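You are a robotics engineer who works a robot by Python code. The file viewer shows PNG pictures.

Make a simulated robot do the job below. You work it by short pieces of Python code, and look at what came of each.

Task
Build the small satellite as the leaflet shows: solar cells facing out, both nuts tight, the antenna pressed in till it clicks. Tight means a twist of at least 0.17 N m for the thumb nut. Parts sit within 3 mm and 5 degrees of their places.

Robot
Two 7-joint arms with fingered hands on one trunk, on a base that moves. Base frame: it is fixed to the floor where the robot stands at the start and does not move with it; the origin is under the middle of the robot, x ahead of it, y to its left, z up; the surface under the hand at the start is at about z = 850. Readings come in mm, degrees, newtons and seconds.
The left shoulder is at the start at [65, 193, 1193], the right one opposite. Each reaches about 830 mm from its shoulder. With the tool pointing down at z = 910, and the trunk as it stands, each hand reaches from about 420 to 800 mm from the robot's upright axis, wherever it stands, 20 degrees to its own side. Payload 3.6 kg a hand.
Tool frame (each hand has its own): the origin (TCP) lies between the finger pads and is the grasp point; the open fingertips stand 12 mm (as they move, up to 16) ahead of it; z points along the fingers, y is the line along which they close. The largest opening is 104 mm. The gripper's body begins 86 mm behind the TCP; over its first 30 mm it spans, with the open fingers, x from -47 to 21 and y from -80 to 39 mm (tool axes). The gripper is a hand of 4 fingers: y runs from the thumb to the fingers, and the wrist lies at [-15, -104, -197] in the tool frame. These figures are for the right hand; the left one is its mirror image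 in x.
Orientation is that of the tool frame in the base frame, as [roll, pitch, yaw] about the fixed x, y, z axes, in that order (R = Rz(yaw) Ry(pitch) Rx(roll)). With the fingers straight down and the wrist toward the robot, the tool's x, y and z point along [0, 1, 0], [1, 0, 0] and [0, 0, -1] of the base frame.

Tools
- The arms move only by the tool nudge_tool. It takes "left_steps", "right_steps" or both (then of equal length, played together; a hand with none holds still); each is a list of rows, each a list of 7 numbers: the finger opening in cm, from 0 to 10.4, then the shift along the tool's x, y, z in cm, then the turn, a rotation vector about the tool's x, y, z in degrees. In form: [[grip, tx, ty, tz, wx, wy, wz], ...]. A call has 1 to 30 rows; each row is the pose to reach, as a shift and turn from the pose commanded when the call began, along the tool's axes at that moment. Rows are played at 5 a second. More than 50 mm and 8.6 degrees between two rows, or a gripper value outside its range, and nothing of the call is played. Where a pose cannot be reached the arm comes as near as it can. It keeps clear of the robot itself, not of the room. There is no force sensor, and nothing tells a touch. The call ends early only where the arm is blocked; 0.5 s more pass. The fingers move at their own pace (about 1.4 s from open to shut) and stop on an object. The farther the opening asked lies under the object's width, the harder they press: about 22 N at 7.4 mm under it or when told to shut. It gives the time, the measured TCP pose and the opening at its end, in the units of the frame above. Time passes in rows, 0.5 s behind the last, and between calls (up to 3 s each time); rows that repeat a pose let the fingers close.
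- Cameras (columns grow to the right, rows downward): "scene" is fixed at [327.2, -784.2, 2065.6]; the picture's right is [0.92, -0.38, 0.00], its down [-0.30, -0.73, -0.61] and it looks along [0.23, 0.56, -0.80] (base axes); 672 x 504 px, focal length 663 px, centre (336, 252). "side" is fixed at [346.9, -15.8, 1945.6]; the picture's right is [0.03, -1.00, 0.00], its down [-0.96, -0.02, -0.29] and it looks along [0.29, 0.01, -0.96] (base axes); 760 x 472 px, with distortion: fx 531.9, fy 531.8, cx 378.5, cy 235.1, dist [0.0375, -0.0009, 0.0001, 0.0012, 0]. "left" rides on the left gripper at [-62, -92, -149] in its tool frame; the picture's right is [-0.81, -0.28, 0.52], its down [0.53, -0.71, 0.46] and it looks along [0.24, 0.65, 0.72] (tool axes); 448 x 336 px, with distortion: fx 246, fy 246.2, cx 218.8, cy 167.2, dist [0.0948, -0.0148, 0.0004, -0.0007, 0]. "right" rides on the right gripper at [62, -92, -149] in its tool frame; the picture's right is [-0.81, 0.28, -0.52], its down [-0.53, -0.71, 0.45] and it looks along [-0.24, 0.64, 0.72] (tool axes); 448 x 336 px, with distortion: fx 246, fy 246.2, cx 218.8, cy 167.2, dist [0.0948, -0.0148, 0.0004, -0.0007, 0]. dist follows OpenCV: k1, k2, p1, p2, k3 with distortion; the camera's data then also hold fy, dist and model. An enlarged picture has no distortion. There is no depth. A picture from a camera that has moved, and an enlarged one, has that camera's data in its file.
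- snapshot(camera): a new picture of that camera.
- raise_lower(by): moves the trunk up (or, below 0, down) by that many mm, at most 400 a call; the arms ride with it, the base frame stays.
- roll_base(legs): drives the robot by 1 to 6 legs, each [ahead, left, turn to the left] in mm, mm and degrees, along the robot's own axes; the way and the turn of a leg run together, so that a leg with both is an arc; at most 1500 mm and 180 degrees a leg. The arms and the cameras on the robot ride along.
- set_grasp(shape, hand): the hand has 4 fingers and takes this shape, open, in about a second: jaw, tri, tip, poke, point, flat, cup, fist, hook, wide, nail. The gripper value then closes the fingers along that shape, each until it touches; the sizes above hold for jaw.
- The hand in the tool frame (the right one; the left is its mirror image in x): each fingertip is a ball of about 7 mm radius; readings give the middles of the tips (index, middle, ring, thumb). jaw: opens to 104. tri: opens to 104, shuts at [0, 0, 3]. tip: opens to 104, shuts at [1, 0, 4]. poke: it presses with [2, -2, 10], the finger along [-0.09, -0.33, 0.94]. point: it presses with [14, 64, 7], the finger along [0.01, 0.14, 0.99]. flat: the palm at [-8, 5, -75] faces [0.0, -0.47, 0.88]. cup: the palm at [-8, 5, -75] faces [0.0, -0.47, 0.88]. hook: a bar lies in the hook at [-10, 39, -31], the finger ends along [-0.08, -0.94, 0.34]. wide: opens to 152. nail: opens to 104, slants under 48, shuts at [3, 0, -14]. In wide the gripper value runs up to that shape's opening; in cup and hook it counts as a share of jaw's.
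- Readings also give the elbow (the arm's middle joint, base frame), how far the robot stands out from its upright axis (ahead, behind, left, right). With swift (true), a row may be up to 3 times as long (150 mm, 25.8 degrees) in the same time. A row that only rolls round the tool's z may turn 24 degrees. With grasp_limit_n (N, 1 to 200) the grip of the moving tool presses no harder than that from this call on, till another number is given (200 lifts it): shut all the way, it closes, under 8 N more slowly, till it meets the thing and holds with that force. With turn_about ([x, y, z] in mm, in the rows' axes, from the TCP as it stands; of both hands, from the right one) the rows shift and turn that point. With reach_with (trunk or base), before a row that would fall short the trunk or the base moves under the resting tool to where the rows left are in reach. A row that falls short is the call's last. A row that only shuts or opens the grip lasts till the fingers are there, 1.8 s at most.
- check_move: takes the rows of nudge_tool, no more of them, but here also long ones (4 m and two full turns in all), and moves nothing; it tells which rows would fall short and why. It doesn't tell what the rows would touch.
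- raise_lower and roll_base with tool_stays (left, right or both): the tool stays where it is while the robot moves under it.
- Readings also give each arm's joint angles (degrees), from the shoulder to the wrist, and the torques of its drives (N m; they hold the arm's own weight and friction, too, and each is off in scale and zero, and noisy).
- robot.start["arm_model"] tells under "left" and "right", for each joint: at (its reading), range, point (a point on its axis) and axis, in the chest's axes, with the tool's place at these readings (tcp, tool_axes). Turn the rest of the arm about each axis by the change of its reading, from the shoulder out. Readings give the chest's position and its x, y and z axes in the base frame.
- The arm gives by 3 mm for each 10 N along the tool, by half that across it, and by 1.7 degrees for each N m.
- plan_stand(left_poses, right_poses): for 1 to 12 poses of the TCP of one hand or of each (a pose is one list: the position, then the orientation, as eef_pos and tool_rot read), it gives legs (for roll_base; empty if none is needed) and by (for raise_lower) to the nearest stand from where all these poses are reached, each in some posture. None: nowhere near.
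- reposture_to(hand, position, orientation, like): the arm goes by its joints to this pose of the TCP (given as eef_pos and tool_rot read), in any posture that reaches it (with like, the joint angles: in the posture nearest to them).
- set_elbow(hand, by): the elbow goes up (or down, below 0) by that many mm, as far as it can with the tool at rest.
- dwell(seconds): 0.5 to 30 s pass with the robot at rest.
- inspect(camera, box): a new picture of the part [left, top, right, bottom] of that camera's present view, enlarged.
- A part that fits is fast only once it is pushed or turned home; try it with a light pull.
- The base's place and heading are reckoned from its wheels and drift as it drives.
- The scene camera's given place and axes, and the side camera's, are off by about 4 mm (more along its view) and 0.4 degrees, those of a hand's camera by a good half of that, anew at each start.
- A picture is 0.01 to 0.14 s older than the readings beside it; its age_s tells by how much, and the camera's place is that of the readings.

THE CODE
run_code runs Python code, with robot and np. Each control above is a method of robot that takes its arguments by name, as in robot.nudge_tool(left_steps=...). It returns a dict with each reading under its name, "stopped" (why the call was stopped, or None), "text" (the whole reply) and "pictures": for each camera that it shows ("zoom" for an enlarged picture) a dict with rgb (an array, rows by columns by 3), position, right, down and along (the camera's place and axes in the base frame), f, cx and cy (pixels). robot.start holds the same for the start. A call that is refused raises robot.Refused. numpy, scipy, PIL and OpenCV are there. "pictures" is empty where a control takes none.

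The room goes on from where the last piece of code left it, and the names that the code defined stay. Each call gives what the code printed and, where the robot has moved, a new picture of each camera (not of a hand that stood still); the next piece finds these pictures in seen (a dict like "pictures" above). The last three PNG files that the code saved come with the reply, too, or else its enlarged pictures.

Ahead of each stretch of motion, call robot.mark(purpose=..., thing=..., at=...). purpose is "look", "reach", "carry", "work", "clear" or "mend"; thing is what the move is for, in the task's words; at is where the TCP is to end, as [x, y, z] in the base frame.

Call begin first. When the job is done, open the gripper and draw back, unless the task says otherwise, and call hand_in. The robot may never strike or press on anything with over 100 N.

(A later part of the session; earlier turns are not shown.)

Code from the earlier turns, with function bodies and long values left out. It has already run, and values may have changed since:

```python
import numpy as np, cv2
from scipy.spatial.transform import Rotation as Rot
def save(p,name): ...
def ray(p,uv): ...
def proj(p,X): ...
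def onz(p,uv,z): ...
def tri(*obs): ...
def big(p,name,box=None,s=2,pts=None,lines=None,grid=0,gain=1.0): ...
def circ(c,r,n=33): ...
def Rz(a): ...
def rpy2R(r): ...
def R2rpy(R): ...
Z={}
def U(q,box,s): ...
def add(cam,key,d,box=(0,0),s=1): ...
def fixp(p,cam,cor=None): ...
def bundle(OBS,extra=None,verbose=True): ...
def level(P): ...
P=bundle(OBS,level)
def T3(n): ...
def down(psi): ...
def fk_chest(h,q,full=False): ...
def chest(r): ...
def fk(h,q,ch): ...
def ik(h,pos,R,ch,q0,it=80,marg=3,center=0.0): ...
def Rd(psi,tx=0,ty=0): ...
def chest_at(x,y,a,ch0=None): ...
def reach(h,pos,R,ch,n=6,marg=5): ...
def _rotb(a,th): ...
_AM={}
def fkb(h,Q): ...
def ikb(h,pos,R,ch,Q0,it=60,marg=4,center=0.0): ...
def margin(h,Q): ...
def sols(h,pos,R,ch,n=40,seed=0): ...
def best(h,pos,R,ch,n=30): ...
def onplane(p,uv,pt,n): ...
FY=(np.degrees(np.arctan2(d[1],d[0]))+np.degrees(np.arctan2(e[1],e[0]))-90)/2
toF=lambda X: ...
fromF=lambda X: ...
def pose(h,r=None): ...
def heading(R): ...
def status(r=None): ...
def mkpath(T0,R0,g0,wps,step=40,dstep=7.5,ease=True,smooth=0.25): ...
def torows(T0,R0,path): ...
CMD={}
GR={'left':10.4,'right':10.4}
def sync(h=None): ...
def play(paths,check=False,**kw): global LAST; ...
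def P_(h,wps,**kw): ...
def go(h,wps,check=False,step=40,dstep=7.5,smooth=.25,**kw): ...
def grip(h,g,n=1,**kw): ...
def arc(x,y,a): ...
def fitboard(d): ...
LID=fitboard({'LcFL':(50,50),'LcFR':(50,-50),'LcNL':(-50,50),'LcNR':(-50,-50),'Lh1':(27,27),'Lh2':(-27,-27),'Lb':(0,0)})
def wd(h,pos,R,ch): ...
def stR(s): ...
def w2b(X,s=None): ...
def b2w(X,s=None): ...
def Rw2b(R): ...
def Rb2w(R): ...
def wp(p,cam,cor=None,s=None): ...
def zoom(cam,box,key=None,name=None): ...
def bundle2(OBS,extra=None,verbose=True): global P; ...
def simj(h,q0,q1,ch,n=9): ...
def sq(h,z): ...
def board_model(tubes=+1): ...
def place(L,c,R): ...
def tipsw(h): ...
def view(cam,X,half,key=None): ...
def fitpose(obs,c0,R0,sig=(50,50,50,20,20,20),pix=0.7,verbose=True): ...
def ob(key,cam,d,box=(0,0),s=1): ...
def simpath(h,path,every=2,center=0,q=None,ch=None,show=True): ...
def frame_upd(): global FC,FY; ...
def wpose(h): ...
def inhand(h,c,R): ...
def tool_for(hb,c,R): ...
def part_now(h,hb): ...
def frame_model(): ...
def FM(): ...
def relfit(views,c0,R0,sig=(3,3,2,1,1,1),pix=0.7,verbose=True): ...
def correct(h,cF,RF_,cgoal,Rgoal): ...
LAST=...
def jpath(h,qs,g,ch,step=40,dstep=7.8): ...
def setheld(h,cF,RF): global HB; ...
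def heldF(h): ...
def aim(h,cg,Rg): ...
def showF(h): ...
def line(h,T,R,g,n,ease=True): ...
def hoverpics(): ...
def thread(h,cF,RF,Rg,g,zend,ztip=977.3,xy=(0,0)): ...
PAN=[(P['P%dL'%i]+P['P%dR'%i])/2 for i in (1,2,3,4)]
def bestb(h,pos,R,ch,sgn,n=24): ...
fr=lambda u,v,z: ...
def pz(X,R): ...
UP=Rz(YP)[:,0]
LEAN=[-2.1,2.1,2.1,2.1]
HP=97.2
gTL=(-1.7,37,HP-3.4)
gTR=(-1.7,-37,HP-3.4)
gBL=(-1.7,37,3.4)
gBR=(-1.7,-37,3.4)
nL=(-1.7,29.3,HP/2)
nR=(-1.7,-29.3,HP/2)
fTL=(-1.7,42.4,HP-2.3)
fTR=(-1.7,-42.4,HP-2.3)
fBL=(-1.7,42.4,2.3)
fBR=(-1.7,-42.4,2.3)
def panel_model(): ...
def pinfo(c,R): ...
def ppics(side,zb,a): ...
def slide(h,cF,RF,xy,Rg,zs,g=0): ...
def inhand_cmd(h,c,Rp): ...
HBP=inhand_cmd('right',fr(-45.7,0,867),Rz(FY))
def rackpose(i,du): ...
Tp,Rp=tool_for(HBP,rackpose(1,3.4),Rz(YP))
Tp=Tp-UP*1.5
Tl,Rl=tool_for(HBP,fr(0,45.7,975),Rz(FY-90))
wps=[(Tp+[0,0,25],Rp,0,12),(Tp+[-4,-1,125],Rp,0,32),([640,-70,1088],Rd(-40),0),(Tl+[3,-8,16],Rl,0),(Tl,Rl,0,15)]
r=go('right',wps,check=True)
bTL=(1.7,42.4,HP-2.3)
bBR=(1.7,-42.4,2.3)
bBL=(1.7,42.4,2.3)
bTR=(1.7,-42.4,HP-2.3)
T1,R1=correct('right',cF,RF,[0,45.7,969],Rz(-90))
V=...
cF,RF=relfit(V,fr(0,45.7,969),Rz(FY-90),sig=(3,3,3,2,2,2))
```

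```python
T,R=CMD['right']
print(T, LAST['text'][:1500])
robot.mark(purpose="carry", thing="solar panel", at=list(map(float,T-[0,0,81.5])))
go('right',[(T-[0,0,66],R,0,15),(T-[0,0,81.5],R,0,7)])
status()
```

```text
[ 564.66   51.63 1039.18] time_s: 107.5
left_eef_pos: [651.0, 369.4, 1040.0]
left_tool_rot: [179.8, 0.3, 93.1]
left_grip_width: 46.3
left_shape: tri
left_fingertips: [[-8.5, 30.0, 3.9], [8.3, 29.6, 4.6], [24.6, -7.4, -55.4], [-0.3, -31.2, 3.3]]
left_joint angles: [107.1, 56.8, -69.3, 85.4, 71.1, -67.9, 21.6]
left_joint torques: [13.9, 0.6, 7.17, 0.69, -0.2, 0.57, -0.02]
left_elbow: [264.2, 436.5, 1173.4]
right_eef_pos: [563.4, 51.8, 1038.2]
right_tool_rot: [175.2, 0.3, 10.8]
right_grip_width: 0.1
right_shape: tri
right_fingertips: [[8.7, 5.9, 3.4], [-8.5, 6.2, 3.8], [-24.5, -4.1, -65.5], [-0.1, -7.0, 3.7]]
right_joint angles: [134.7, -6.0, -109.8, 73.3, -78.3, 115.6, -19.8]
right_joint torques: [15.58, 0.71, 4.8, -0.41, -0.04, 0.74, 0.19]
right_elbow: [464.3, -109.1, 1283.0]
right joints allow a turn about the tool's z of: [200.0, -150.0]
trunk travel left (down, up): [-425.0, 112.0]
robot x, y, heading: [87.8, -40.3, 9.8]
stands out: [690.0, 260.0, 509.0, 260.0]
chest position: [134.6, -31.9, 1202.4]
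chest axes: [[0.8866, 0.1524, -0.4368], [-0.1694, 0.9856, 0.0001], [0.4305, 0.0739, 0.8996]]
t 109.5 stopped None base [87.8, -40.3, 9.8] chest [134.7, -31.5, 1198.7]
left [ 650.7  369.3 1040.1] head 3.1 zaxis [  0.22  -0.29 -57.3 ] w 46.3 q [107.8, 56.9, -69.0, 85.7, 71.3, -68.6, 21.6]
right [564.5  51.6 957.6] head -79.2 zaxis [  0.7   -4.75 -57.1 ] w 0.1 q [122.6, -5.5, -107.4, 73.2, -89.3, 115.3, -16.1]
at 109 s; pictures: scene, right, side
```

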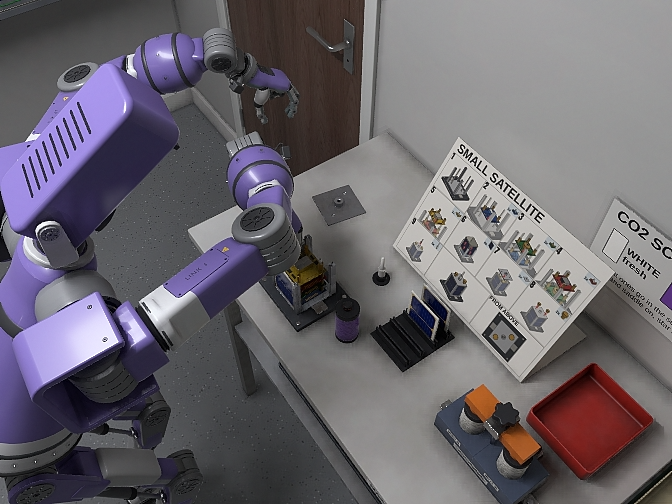

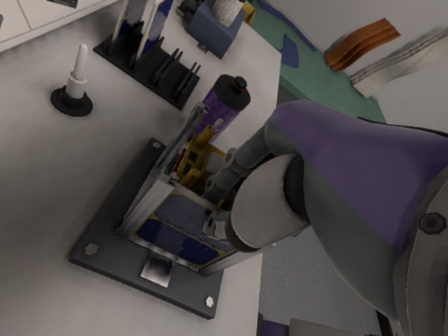

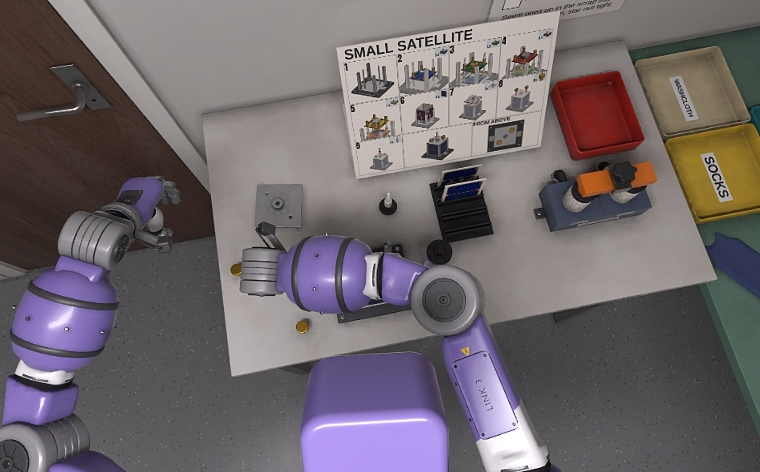

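```python
zoom('right',[100,130,300,320],'p2seat')
import inspect as _i
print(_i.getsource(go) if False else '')
import os; print(os.getcwd(), os.listdir('.')[:80])
```

```text
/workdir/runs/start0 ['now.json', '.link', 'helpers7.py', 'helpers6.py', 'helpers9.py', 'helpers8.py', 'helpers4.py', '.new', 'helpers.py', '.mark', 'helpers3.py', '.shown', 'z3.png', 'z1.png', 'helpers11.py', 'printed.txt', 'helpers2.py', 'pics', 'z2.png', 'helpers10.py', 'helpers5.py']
at 109 s; pictures: 338_zoom.png
```

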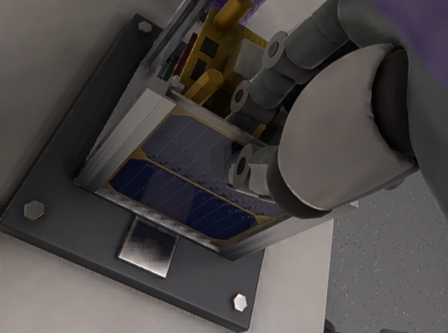

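```python
import types
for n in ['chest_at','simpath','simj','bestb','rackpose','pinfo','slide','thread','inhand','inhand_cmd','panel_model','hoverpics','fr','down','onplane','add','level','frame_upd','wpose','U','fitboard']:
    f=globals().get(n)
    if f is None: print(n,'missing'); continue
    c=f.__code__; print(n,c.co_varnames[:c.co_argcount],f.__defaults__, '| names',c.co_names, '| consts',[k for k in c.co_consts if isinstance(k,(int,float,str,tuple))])
print(_AM['right'][5]); print(_AM['left'][5]); print(PAN, UP, HP)
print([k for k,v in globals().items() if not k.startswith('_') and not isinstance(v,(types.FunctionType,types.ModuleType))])
```

```text
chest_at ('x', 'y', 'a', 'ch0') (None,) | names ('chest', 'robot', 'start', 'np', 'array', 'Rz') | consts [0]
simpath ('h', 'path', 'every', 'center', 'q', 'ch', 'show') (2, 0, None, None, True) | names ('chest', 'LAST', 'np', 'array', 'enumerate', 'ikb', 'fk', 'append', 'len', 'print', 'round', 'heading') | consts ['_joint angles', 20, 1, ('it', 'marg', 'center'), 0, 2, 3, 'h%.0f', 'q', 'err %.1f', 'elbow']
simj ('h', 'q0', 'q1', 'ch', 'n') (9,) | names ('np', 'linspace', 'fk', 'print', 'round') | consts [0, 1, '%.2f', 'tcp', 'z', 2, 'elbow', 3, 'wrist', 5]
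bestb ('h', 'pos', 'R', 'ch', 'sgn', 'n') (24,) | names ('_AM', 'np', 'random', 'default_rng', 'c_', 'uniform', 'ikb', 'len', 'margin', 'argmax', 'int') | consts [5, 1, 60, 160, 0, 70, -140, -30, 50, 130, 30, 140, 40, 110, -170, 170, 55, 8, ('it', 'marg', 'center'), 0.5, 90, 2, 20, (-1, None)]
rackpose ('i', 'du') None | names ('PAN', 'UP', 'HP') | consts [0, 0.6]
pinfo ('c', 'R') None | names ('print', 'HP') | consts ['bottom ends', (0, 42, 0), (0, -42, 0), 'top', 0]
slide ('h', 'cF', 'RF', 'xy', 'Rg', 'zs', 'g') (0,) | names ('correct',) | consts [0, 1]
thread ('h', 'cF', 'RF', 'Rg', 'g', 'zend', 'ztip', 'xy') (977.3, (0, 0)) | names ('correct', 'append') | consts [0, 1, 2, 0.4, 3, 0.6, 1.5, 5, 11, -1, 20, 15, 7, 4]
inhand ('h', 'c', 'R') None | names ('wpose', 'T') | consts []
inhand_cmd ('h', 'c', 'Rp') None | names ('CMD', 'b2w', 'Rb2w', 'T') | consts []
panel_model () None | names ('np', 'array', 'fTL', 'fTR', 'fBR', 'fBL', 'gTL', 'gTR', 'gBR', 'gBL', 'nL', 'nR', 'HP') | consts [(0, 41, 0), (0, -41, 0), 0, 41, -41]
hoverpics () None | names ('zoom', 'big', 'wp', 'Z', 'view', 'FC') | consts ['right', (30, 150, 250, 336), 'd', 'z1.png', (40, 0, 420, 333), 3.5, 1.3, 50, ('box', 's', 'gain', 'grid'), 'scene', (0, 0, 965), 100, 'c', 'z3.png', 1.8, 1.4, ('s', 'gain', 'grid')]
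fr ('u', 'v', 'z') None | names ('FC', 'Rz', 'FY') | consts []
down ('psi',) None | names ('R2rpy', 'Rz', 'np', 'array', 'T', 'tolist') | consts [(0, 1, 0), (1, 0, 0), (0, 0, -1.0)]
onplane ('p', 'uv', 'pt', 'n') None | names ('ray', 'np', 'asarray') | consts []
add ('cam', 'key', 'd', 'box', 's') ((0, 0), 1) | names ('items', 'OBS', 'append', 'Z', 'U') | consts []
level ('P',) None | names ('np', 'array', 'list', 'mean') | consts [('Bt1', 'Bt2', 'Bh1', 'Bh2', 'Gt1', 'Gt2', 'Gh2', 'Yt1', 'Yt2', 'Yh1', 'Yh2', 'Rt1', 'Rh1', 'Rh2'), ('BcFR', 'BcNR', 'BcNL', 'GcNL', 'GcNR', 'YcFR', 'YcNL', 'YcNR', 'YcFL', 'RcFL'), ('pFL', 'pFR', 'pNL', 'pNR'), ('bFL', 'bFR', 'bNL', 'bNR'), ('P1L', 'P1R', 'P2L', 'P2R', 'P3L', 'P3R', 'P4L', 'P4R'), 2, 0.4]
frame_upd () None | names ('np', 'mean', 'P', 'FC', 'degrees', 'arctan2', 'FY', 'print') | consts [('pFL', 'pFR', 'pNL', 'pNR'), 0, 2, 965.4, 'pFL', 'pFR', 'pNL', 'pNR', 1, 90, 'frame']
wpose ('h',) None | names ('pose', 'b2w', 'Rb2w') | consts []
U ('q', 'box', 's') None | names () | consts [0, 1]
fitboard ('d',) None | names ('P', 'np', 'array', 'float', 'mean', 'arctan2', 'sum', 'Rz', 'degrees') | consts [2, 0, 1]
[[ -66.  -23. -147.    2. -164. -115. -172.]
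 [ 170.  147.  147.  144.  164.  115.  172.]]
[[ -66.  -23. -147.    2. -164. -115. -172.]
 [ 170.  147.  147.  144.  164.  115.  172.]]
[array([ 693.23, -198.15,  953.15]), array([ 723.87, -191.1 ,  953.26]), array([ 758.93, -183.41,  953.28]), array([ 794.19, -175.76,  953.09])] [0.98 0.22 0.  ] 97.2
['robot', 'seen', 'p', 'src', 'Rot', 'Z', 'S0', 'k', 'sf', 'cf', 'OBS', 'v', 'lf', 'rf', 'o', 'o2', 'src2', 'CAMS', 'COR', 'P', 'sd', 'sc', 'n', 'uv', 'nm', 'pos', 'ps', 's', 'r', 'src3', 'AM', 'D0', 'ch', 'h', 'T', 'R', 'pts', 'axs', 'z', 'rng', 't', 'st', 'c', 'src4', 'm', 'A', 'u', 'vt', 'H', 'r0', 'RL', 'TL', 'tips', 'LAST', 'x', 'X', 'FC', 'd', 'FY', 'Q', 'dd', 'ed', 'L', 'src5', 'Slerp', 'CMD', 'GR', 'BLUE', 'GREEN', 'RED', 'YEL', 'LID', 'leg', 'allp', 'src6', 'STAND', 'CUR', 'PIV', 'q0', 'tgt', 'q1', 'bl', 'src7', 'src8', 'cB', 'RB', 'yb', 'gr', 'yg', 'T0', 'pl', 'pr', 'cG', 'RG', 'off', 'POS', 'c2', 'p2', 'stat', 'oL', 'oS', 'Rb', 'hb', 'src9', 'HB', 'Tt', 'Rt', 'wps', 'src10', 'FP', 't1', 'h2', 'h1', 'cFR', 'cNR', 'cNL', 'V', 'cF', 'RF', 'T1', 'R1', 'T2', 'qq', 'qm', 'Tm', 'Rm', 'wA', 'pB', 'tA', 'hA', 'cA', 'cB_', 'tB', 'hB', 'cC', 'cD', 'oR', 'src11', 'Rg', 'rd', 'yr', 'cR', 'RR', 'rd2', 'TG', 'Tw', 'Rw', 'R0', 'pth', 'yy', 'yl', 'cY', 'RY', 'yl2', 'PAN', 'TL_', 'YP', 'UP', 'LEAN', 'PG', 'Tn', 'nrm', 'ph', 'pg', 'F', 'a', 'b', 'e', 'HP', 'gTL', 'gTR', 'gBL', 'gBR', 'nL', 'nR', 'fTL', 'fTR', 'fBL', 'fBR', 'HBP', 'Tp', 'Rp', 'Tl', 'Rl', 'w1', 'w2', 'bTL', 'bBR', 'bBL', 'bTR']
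at 109 s; pictures: none, as the robot has not moved
```

```python
def chest_for(x,y,a):
    c,C=chest(LAST); x0,y0,a0=LAST['robot x, y, heading']; M=Rz(a-a0)
    return M@(c-[x0,y0,0])+[x,y,0],M@C
def edge(x,y): return 432-(0.975*x+0.2215*y)
print(chest(robot.start), chest(LAST))
import time
t0=time.time()
farT=lambda z: w2b(fr(45.7,0,z))
for st in [(87.8,-40.3,9.8),(180,0,15),(200,-30,20),(220,-30,15),(230,-80,20),(240,-60,30),(250,-100,30),(210,0,0),(230,-120,40),(260,-150,40)]:
    ch=chest_for(*st); out=[]
    for ty in(0,-15,15):
        out.append([[bestb('right',farT(z),Rd(193,0,ty),ch,sg)[0] for z in(957,1075)] for sg in(1,-1)])
    print(st,'edge %.0f'%edge(*st[:2]),out)
print(time.time()-t0)
```

```text
(array([  46.5,    0.6, 1200.7]), array([[ 0.9 ,  0.  ,  0.44],
       [ 0.  ,  1.  ,  0.  ],
       [-0.44,  0.  ,  0.9 ]])) (array([ 134.7,  -31.5, 1198.7]), array([[ 0.88, -0.17,  0.44],
       [ 0.15,  0.99,  0.08],
       [-0.44, -0.  ,  0.9 ]]))
(87.8, -40.3, 9.8) edge 355 [[[1, -1], [1, -1]], [[5, -1], [1, -1]], [[-1, -1], [-1, -1]]]
(180, 0, 15) edge 256 [[[17, 8], [11, 3]], [[22, 13], [14, 6]], [[12, 3], [7, 1]]]
(200, -30, 20) edge 244 [[[20, 11], [14, 6]], [[26, 16], [18, 10]], [[15, 6], [9, 1]]]
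(220, -30, 15) edge 224 [[[21, 12], [15, 6]], [[27, 18], [19, 11]], [[15, 7], [10, 1]]]
(230, -80, 20) edge 225 [[[24, 15], [16, 8]], [[30, 21], [21, 13]], [[16, 8], [11, 2]]]
(240, -60, 30) edge 211 [[[25, 16], [20, 11]], [[32, 22], [26, 17]], [[20, 10], [14, 6]]]
(250, -100, 30) edge 210 [[[27, 18], [21, 12]], [[34, 25], [27, 18]], [[20, 11], [14, 6]]]
(210, 0, 0) edge 227 [[[16, 8], [10, 1]], [[21, 13], [13, 5]], [[10, 2], [5, 1]]]
(230, -120, 40) edge 234 [[[26, 16], [21, 12]], [[34, 23], [28, 18]], [[19, 10], [14, 6]]]
(260, -150, 40) edge 212 [[[30, 20], [23, 14]], [[34, 28], [31, 22]], [[22, 13], [16, 8]]]
13.163661241531372
at 109 s; pictures: none, as the robot has not moved
```

```python
rightT=lambda z: w2b(fr(0,-45.7,z))
N1=P['N1']; N2=P['N2']; print(N1,N2,P['ant'],LID)
for st in [(87.8,-40.3,9.8),(150,-40,12),(180,-20,15),(200,-60,15),(230,-80,20),(200,-100,10),(200,-120,20),(230,-120,30)]:
    ch=chest_for(*st)
    print(st,'edge %.0f'%edge(*st[:2]))
    print('  far',[[bestb('right',farT(z),Rd(193),ch,sg)[0] for z in(957,1075)] for sg in(1,-1)],
      'right',[[bestb('right',rightT(z),Rd(103),ch,sg)[0] for z in(957,1075)] for sg in(1,-1)],
      'rack',[[bestb('right',w2b(PAN[i]+[0,0,dz]),Rd(12.5),ch,sg)[0] for i,dz in((2,-7),(3,120))] for sg in(1,-1)])
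    print('  L N2',[bestb('left',[N2[0],N2[1],868],Rd(a),ch,-1)[0] for a in(-90,-60,-30,0,30)],'N1',[bestb('left',[N1[0],N1[1],868],Rd(a),ch,-1)[0] for a in(-60,-30,0,30)],
      'rodA',[bestb('left',fr(27,-27,990),Rd(a),ch,-1)[0] for a in(-150,-120,-90,-60,-30,0,30,60,90)],'rodB',[bestb('left',fr(-27,27,990),Rd(a),ch,-1)[0] for a in(-150,-120,-90,-60,-30,0,30,60,90)])
```

```text
[592.44 282.11 874.78] [478.18 139.02 875.21] [745.14 -27.88 927.8 ] (array([742.09, 214.01]), np.float64(2.229560425676766))
(87.8, -40.3, 9.8) edge 355
  far [[1, -1], [1, -1]] right [[44, 39], [48, 37]] rack [[35, 21], [57, 46]]
  L N2 [36, 23, 13, 8, 11] N1 [56, 49, 38, 36] rodA [2, 23, 40, 47, 40, 36, 23, 15, 7] rodB [14, 28, 46, 32, 22, 21, 20, 16, 9]
(150, -40, 12) edge 295
  far [[13, 4], [7, 1]] right [[30, 28], [30, 32]] rack [[38, 32], [38, 42]]
  L N2 [24, 12, 3, -1, 1] N1 [50, 36, 26, 24] rodA [13, 29, 45, 36, 27, 27, 21, 15, 10] rodB [19, 33, 31, 19, 11, 10, 17, 16, 1]
(180, -20, 15) edge 261
  far [[17, 8], [11, 3]] right [[20, 22], [20, 22]] rack [[28, 34], [28, 38]]
  L N2 [19, 8, -1, -1, -1] N1 [43, 30, 21, 19] rodA [16, 31, 41, 32, 25, 25, 20, 11, 4] rodB [22, 36, 27, 15, 8, 8, 16, 12, 1]
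(200, -60, 15) edge 250
  far [[19, 10], [13, 4]] right [[17, 15], [17, 19]] rack [[23, 33], [23, 33]]
  L N2 [17, 6, -1, -1, -1] N1 [44, 30, 20, 17] rodA [17, 32, 38, 25, 17, 17, 20, 16, 4] rodB [22, 34, 22, 10, 1, 1, 7, 9, 1]
(230, -80, 20) edge 225
  far [[24, 15], [16, 8]] right [[5, 4], [9, 11]] rack [[13, 23], [13, 23]]
  L N2 [16, 6, -1, -1, -1] N1 [44, 31, 20, 16] rodA [18, 32, 35, 22, 13, 13, 20, 17, 2] rodB [22, 31, 19, 7, -1, -1, 3, 8, 1]
(200, -100, 10) edge 259
  far [[16, 7], [9, 1]] right [[17, 20], [25, 26]] rack [[28, 38], [28, 37]]
  L N2 [17, 7, -1, -1, -1] N1 [47, 33, 22, 17] rodA [18, 32, 33, 20, 11, 10, 16, 16, 2] rodB [22, 29, 18, 6, -1, -1, -1, 8, 1]
(200, -120, 20) edge 264
  far [[20, 11], [13, 4]] right [[14, 8], [18, 20]] rack [[21, 31], [21, 31]]
  L N2 [26, 15, 4, -1, -1] N1 [52, 43, 31, 26] rodA [14, 28, 42, 28, 19, 16, 21, 17, 8] rodB [18, 31, 27, 14, 4, -1, 5, 15, 1]
(230, -120, 30) edge 234
  far [[25, 16], [18, 10]] right [[1, 1], [5, 7]] rack [[8, 18], [8, 18]]
  L N2 [27, 16, 5, -1, -1] N1 [51, 44, 33, 27] rodA [14, 27, 40, 30, 20, 17, 22, 15, 7] rodB [18, 30, 28, 15, 5, 1, 5, 16, 1]
at 109 s; pictures: none, as the robot has not moved
```

```python
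c=(PAN[2]+PAN[3])/2
view('side',c-[0,0,20],85,'a'); view('scene',c-[0,0,30],100,'b')
VP=np.array([-UP[1],UP[0],0])
L=[np.array([PAN[i]+VP*42.4,PAN[i]-VP*42.4]) for i in(2,3)]
big(wp(Z['a'],'side'),'z1.png',s=1.6,lines=L,grid=50,gain=1.3)
big(wp(Z['b'],'scene'),'z2.png',s=1.6,lines=L,grid=50,gain=1.3)
print(gTL,gTR,gBL,gBR,nL,nR,fTL,fTR,fBL,fBR,bTL,bTR,bBL,bBR); print(HBP); print(rackpose(2,3.4)); print(LEAN)
```

```text
(-1.7, 37, 93.8) (-1.7, -37, 93.8) (-1.7, 37, 3.4) (-1.7, -37, 3.4) (-1.7, 29.3, 48.6) (-1.7, -29.3, 48.6) (-1.7, 42.4, 94.9) (-1.7, -42.4, 94.9) (-1.7, 42.4, 2.3) (-1.7, -42.4, 2.3) (1.7, 42.4, 94.9) (1.7, -42.4, 94.9) (1.7, 42.4, 2.3) (1.7, -42.4, 2.3)
(array([ 0.65, -7.55, 89.28]), array([[ 0.14,  0.99, -0.01],
       [ 0.99, -0.14,  0.05],
       [ 0.05, -0.01, -1.  ]]))
[ 762.25 -182.68  856.68]
[-2.1, 2.1, 2.1, 2.1]
at 109 s; pictures: z1.png, z2.png
```

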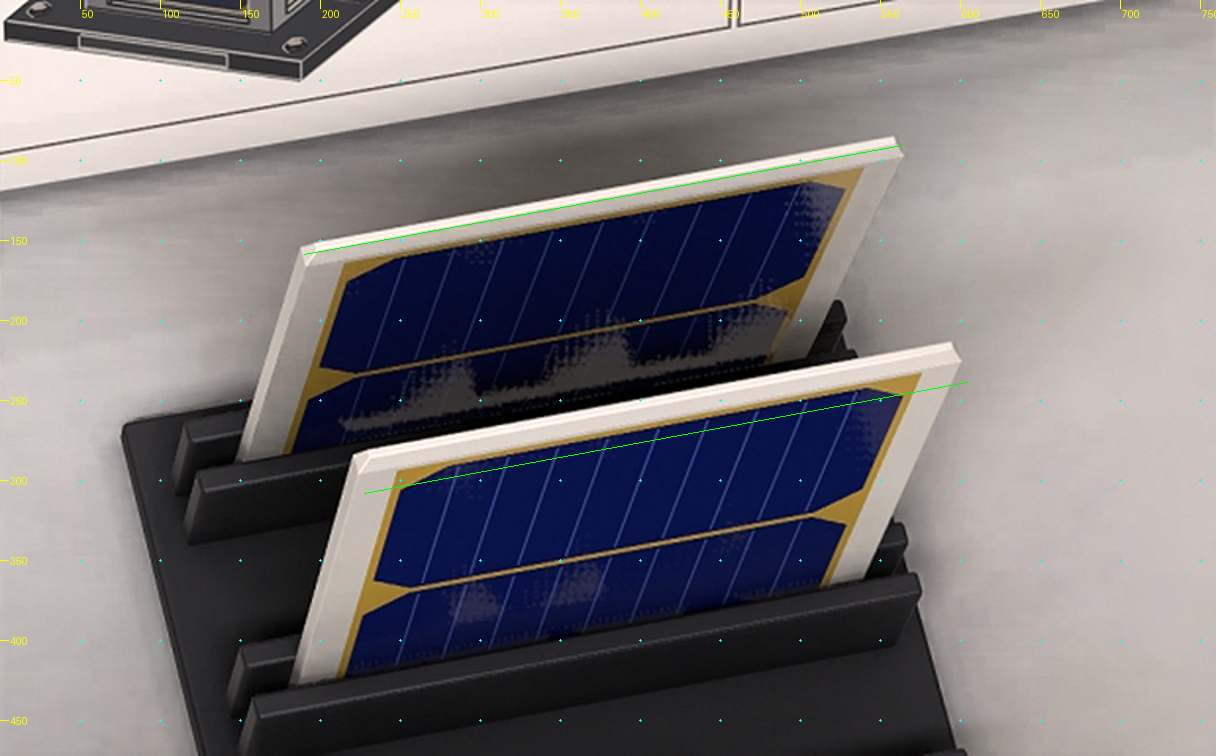

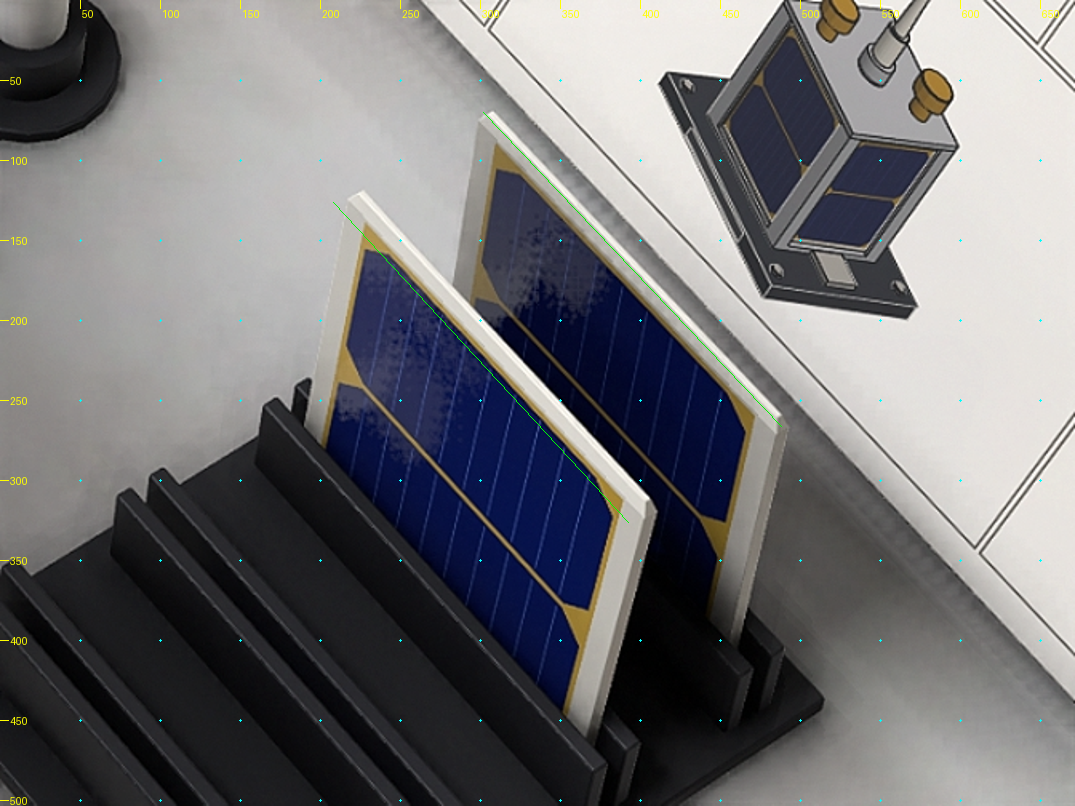

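```python
sa=wp(Z['a'],'side'); sb=wp(Z['b'],'scene')
L_=tri((sa,U((359,456),(0,0),1.6)),(sb,U((356,196),(0,0),1.6))); R_=tri((sa,U((953,346),(0,0),1.6)),(sb,U((646,501),(0,0),1.6)))
print(L_,R_)
top=(L_[0]+R_[0])/2; print(top,(top-PAN[2])@UP,(top-PAN[2])@VP, np.degrees(np.arctan2(*(L_[0]-R_[0])[[1,0]]))-90)
PAN[2]=np.r_[top[:2],953.2]
T,R=CMD['right']
tp=PAN[2]-0.7*UP   # aim a little toward the slot's middle
hov=w2b(tp+[0,0,22]); Rp=Rw2b(Rd(12.5))
wps=[(T+[0,0,30],R,1.2,25),(T+[0,0,60],R,1.2),(np.array([680,-75,1040.]),Rd(-28),1.3),(hov+[0,0,25],Rp,1.45),(hov,Rp,1.45,20)]
g0=GR['right']; GR['right']=1.2
pth=P_('right',wps); GR['right']=g0
simpath('right',pth,every=3); play({'right':pth},check=True)
```

```text
(array([ 755.31, -141.54,  951.98]), [0.47, 0.47]) (array([ 772.6 , -222.71,  954.89]), [0.11, 0.11])
[ 763.96 -182.12  953.44] 5.189375935539142 0.17109513352131675 12.029725690766043
0 [565.  52. 971.] h-79 q [ 126.   -6. -109.   74.  -86.  114.  -17.] err 0.0 elbow [ 476. -109. 1231.]
3 [ 590.   24. 1022.] h-68 q [ 135.    2. -110.   82.  -87.  111.  -29.] err 0.0 elbow [ 477. -149. 1279.]
6 [ 639.  -29. 1032.] h-46 q [ 138.   16. -112.   94.  -99.   99.  -51.] err 0.0 elbow [ 480. -231. 1294.]
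9 [ 687.  -84. 1036.] h-25 q [ 140.   31. -114.   99. -109.   83.  -78.] err 0.0 elbow [ 467. -312. 1290.]
12 [ 731. -140. 1016.] h-3 q [ 137.   44. -115.   95. -112.   63. -108.] err 0.0 elbow [ 448. -372. 1264.]
15 [ 763. -181.  985.] h13 q [ 132.   48. -115.   86. -104.   48. -137.] err 0.0 elbow [ 441. -393. 1238.]
16 [ 763. -181.  976.] h13 q [ 131.   48. -115.   86. -105.   47. -136.] err 0.0 elbow [ 442. -392. 1235.]
17 rows: every row is in reach
right fingertips at the last pose, as now bent (base frame): [[766.0, -170.0, 971.0], [770.0, -187.0, 971.0], [764.0, -205.0, 1041.0], [756.0, -183.0, 972.0]]
at 109 s; pictures: scene, side
```

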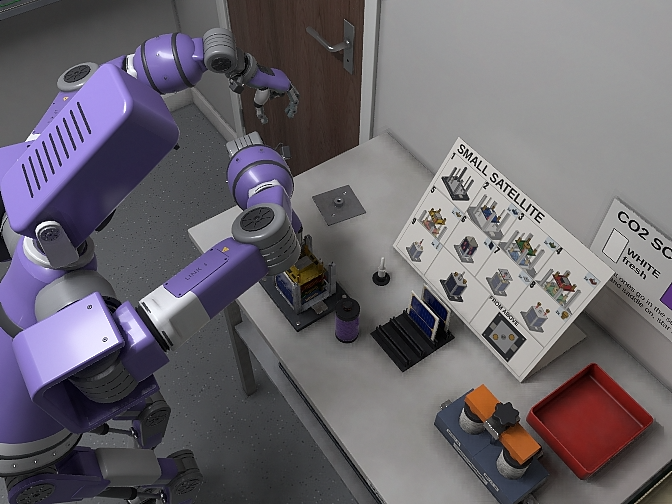

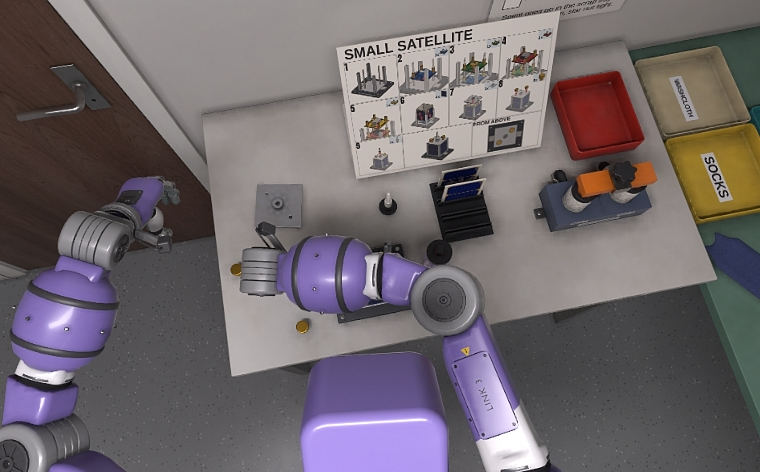

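```python
robot.mark(purpose="clear", thing="solar panel", at=list(map(float,T+[0,0,60])))
grip('right',1.2)
robot.mark(purpose="reach", thing="solar panel", at=list(map(float,w2b(tp-[0,0,7]))))
wps=[(T+[0,0,30],R,1.2,22),(T+[0,0,65],R,1.2,30),(np.array([680,-75,1040.]),Rd(-28),1.3),(hov+[0,0,25],Rp,1.45),(hov,Rp,1.45,20)]
go('right',wps); status()
view('scene',tp,90,'b'); view('right',tp,70,'c'); view('side',tp,90,'a')
L=[np.array([PAN[i]+VP*42.4,PAN[i]-VP*42.4]) for i in(2,3)]
tw=tipsw('right'); print(tw, (tw-PAN[2])@UP, (tw-PAN[2])@VP)
big(wp(Z['b'],'scene'),'z1.png',s=1.5,lines=L,pts=tw,gain=1.3)
big(wp(Z['c'],'right'),'z2.png',s=2.2,lines=L,pts=tw,gain=1.3)
big(wp(Z['a'],'side'),'z3.png',s=1.3,lines=L,pts=tw,gain=1.3)
```

```text
t 114.6 stopped None base [87.8, -40.3, 9.8] chest [134.8, -32.3, 1200.1]
left [ 650.8  369.3 1040.2] head 3.1 zaxis [  0.22  -0.29 -57.3 ] w 46.3 q [107.7, 56.9, -69.1, 85.6, 71.3, -68.4, 21.6]
right [ 761.4 -180.5  975.4] head 12.6 zaxis [ -0.13  -0.34 -57.3 ] w 12.6 q [132.6, 47.4, -118.6, 85.8, -103.4, 45.3, -135.4]
[[ 773.25 -171.21  970.75]
 [ 776.67 -186.54  970.23]
 [ 760.53 -207.25 1030.99]
 [ 747.41 -185.79  971.9 ]] [ 11.44  11.46  -8.78 -16.95] [  8.64  -7.06 -23.79   0.  ]
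at 115 s; pictures: scene, right, side, z1.png, z2.png, z3.png
```

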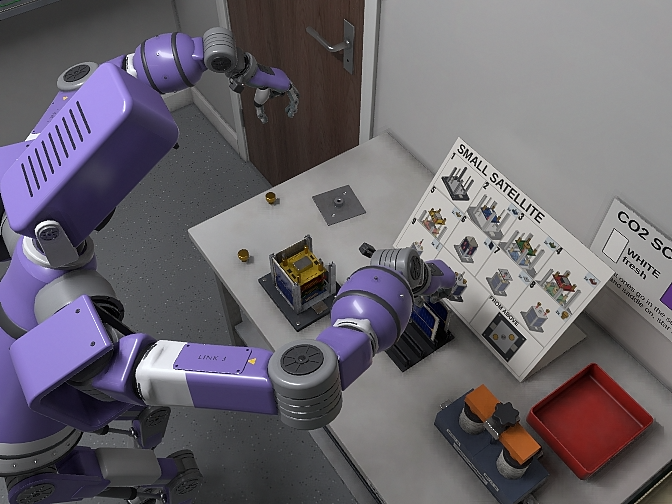

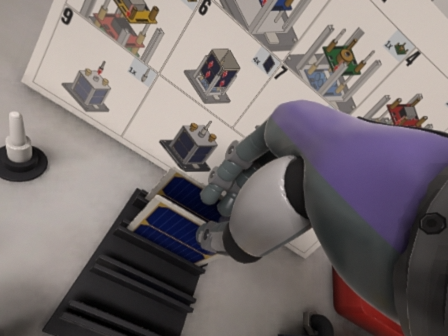

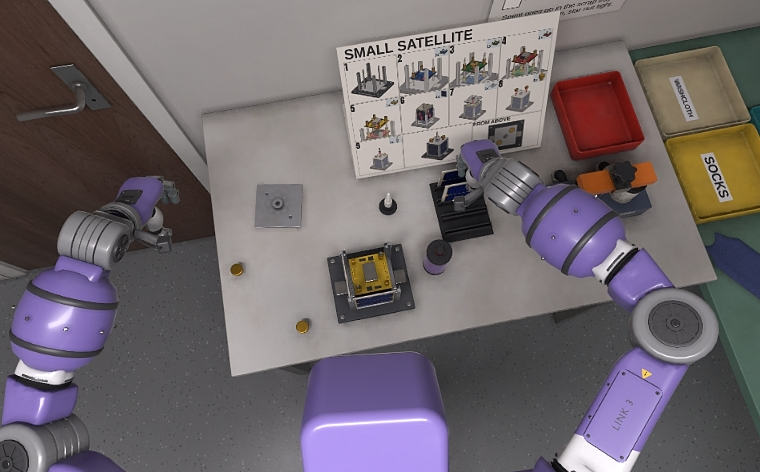

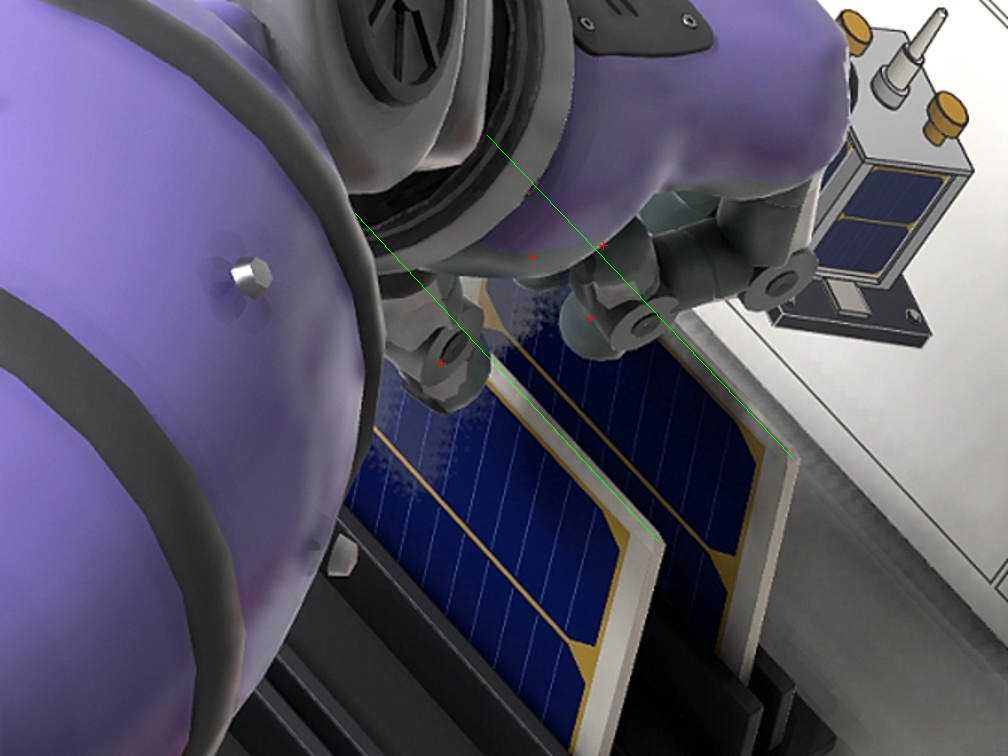

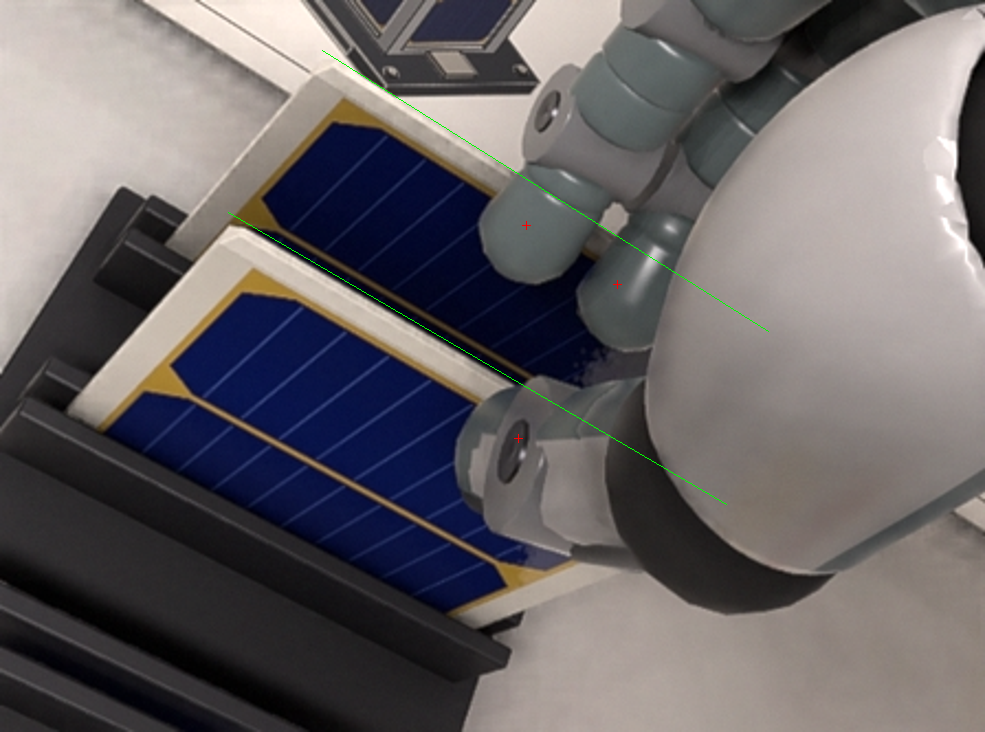

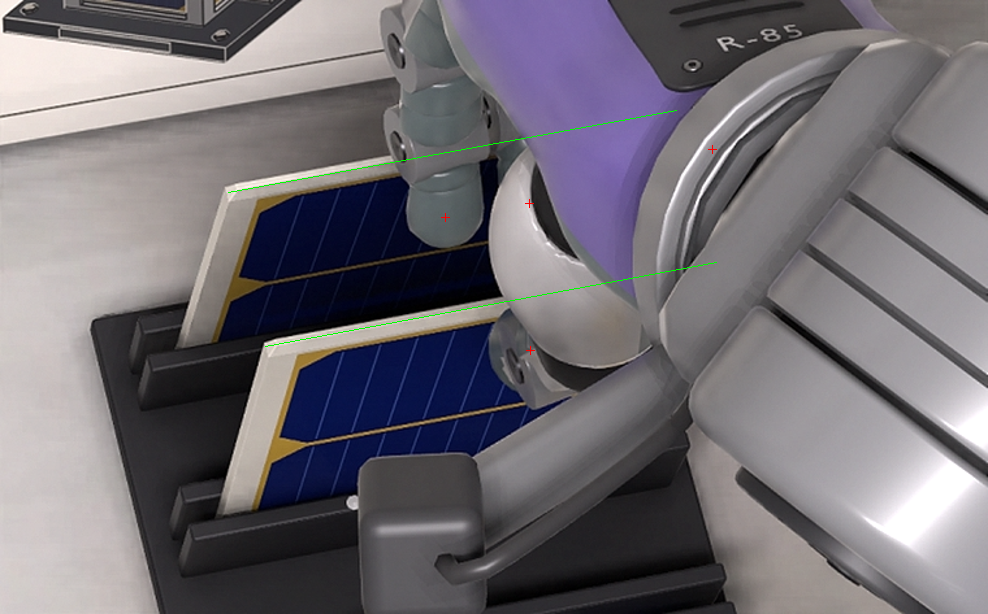

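```python
T,R=CMD['right']
go('right',[(T-[0,0,29],R,1.45,13)])
grip('right',0,grasp_limit_n=12)
status()
print(LAST['right_fingertips'])
zoom('right',[90,150,270,320],'c'); big(wp(Z['c'],'right'),'z1.png',s=2.2,gain=1.3,grid=50)
```

```text
t 117.2 stopped None base [87.8, -40.3, 9.8] chest [134.4, -33.0, 1201.0]
left [ 650.8  369.4 1040.2] head 3.1 zaxis [  0.22  -0.29 -57.3 ] w 46.3 q [107.4, 56.9, -69.1, 85.5, 71.2, -68.2, 21.6]
right [ 761.9 -179.9  946.4] head 12.5 zaxis [ -0.13  -0.34 -57.3 ] w 0.2 q [129.8, 46.6, -120.4, 85.2, -106.4, 41.9, -132.6]
[[9.0, 6.0, 3.7], [-9.2, 6.1, 3.1], [-24.4, -7.2, -60.9], [0.1, -6.4, 2.3]]
at 117 s; pictures: scene, right, side, z1.png
```

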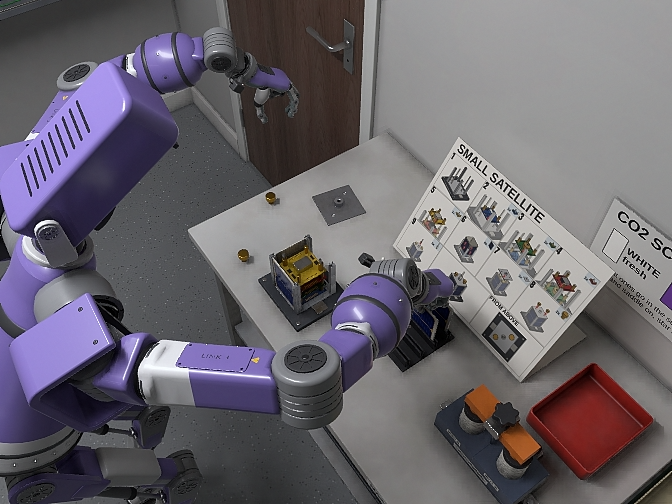

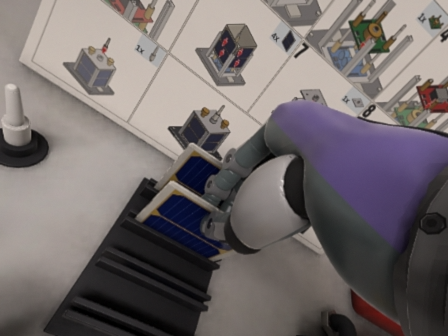

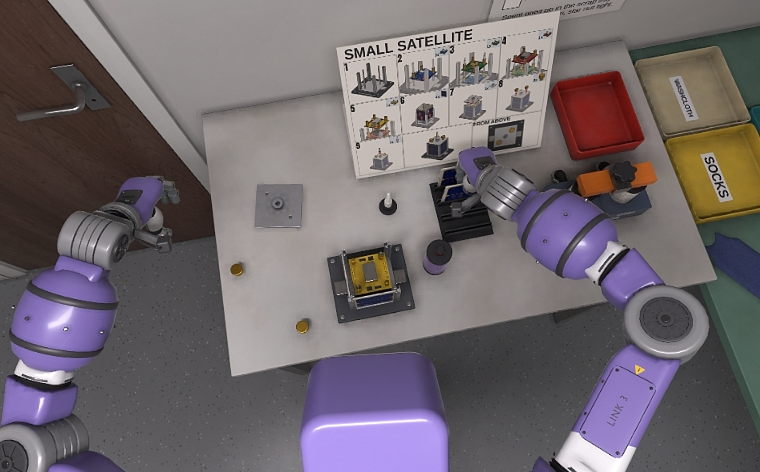

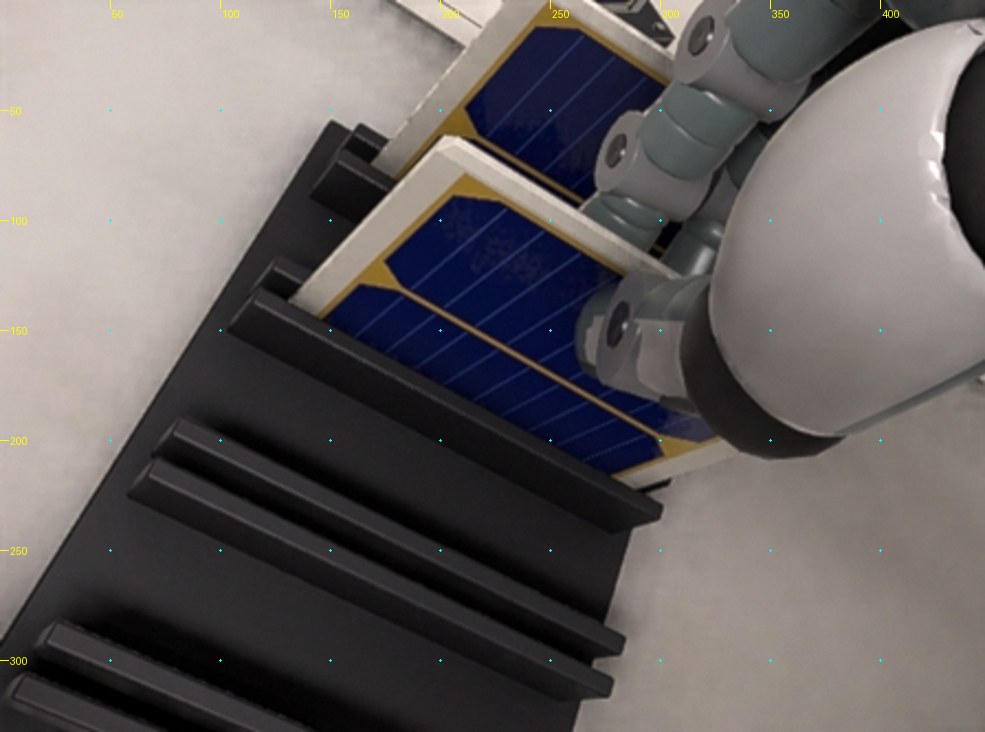

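```python
NEW=(162,-32,14.0)
x0,y0,a0=LAST['robot x, y, heading']
def pre(Tn,Rn):
    M=Rz(a0-NEW[2]); return M@(np.asarray(Tn)-[NEW[0],NEW[1],0])+[x0,y0,0],M@Rn
Tf,Rf=pre(w2b(fr(45.7,0,1083)),Rw2b(Rd(FY+180)))
print(Tf,heading(Rf), arc(*NEW))
T,R=CMD['right']
wps=[(T+[0,0,45],R,0,16),(T+[-12,2,100],R,0,30),(np.array([715,-165,1078.]),Rd(-5),0),(np.array([640,-110,1085.]),Rd(-85),0),(Tf,Rf,0)]
pth=P_('right',wps,dstep=8)
simpath('right',pth,every=3); play({'right':pth},check=True)
```

```text
[ 546.84  -24.74 1084.27] -171.60566208586377 [74.33350312625872, -7.180333504285944, 4.199999999999999]
0 [ 763. -181.  956.] h13 q [ 131.   47. -120.   85. -105.   42. -133.] err 0.0 elbow [ 446. -388. 1236.]
3 [ 759. -180. 1013.] h13 q [ 137.   48. -118.   87. -100.   49. -137.] err 0.0 elbow [ 436. -394. 1260.]
6 [ 723. -168. 1071.] h-2 q [ 146.   47. -119.   97. -104.   63. -115.] err 0.0 elbow [ 424. -393. 1296.]
9 [ 696. -151. 1080.] h-26 q [ 149.   39. -119.  100. -104.   80.  -86.] err 0.0 elbow [ 436. -357. 1319.]
12 [ 673. -135. 1082.] h-49 q [ 148.   30. -119.   96.  -97.   94.  -63.] err 0.0 elbow [ 451. -311. 1330.]
15 [ 651. -118. 1084.] h-73 q [ 146.   22. -118.   88.  -86.  105.  -43.] err 0.0 elbow [ 462. -269. 1330.]
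18 [ 627.  -98. 1085.] h-97 q [ 144.   16. -117.   78.  -73.  113.  -23.] err 0.0 elbow [ 469. -234. 1323.]
21 [ 602.  -75. 1085.] h-121 q [ 145.   10. -124.   70.  -55.  114.   -3.] err 0.0 elbow [ 466. -202. 1329.]
24 [ 576.  -52. 1085.] h-144 q [ 145.    9. -125.   67.  -39.  112.   19.] err 0.0 elbow [ 466. -196. 1327.]
27 [ 551.  -28. 1084.] h-168 q [ 146.   11. -126.   70.  -27.  104.   42.] err 0.0 elbow [ 465. -209. 1332.]
28 [ 547.  -25. 1084.] h-172 q [ 146.   12. -126.   71.  -25.  102.   46.] err 0.0 elbow [ 464. -212. 1334.]
29 rows: right hand would fall short: row 28, 29 (row 28: joint 7 at its end (1 is at the shoulder); short by 4.0 mm and 122.0 degrees; another posture of the arm reaches the last pose; with reach_with the robot looks for a place from which the rows are in reach)
right fingertips at the last pose, as now bent (base frame): [[541.0, -33.0, 1079.0], [539.0, -16.0, 1080.0], [549.0, 2.0, 1144.0], [553.0, -23.0, 1081.0]]
at 117 s; pictures: scene, side
```

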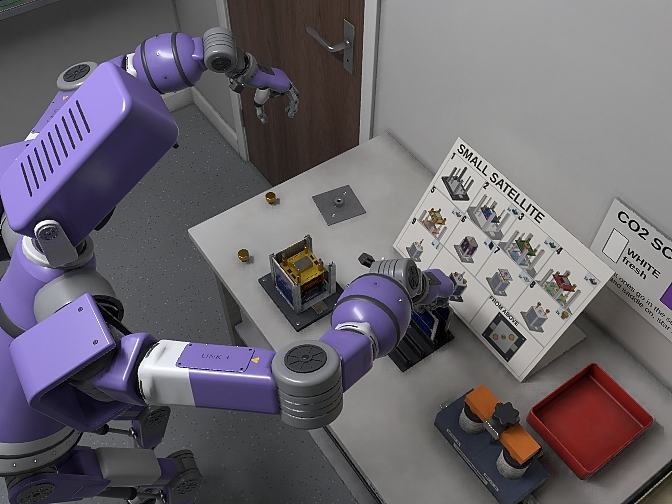

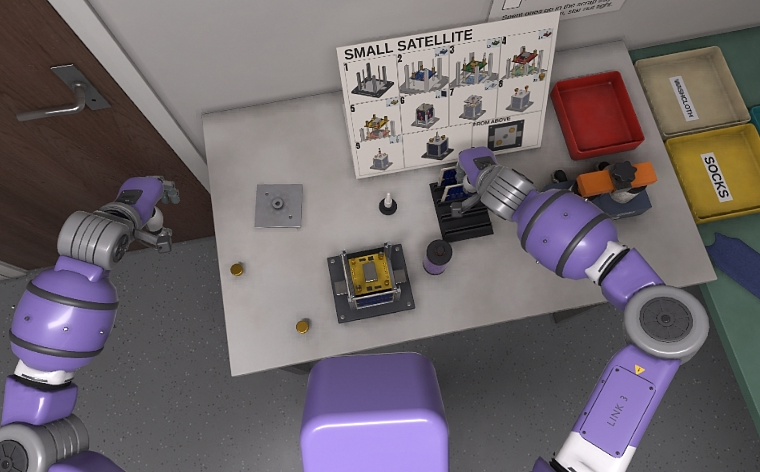

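```python
def torows(T0,R0,path):
    rows=[]; prev=np.zeros(3)
    for T,R,g in path:
        v=np.degrees(Rot.from_matrix(R0.T@R).as_rotvec()); a=np.linalg.norm(v)
        if a>1e-6:
            v2=v/a*(a-360)
            if np.linalg.norm(v2-prev)<np.linalg.norm(v-prev): v=v2
        prev=v
        rows.append([round(float(g),3)]+[float(a) for a in (R0.T@(T-T0))/10]+[float(a) for a in v])
    return rows
r=play({'right':pth},check=True)
```

```text
29 rows: every row is in reach
right fingertips at the last pose, as now bent (base frame): [[541.0, -33.0, 1079.0], [539.0, -16.0, 1080.0], [549.0, 2.0, 1144.0], [553.0, -23.0, 1081.0]]
at 117 s; pictures: scene, side
```

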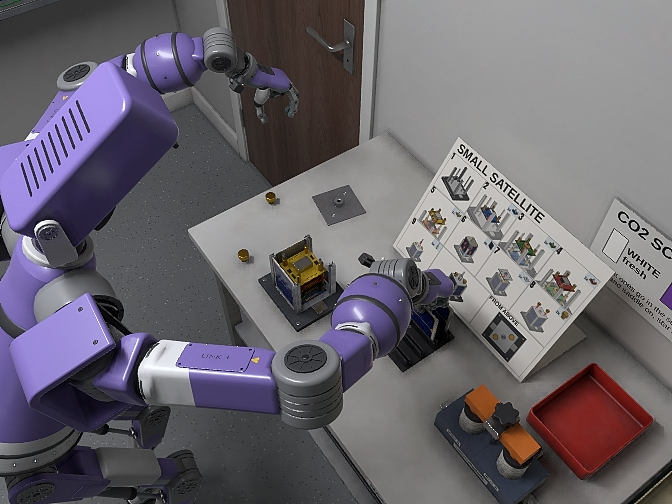

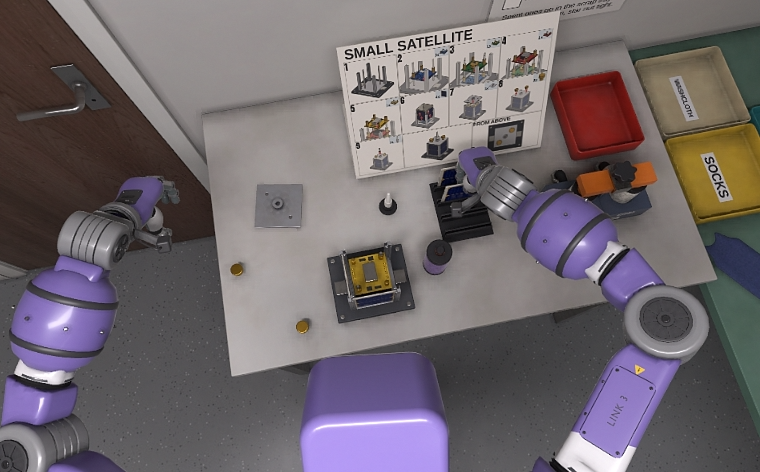

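```python
robot.mark(purpose="carry", thing="solar panel", at=list(map(float,w2b(fr(45.7,0,957)))))
play({'right':pth}); status(); print(LAST['right_fingertips'])
zoom('right',[90,130,290,336],'c'); big(wp(Z['c'],'right'),'z1.png',s=2.2,gain=1.3,grid=50)
```

```text
t 123.5 stopped None base [87.8, -40.3, 9.8] chest [133.5, -30.3, 1203.9]
left [ 650.8  369.4 1040.1] head 3.1 zaxis [  0.22  -0.29 -57.3 ] w 46.3 q [107.0, 56.8, -69.3, 85.4, 71.1, -67.8, 21.6]
right [ 546.3  -25.2 1083.6] head -171.5 zaxis [  0.07  -0.49 -57.3 ] w 0.1 q [142.8, 13.6, -120.4, 71.4, -29.7, 103.7, 49.1]
[[9.0, 6.0, 3.7], [-9.2, 6.1, 3.1], [-25.8, -4.5, -65.8], [0.1, -6.4, 2.3]]
at 124 s; pictures: scene, right, side, z1.png
```

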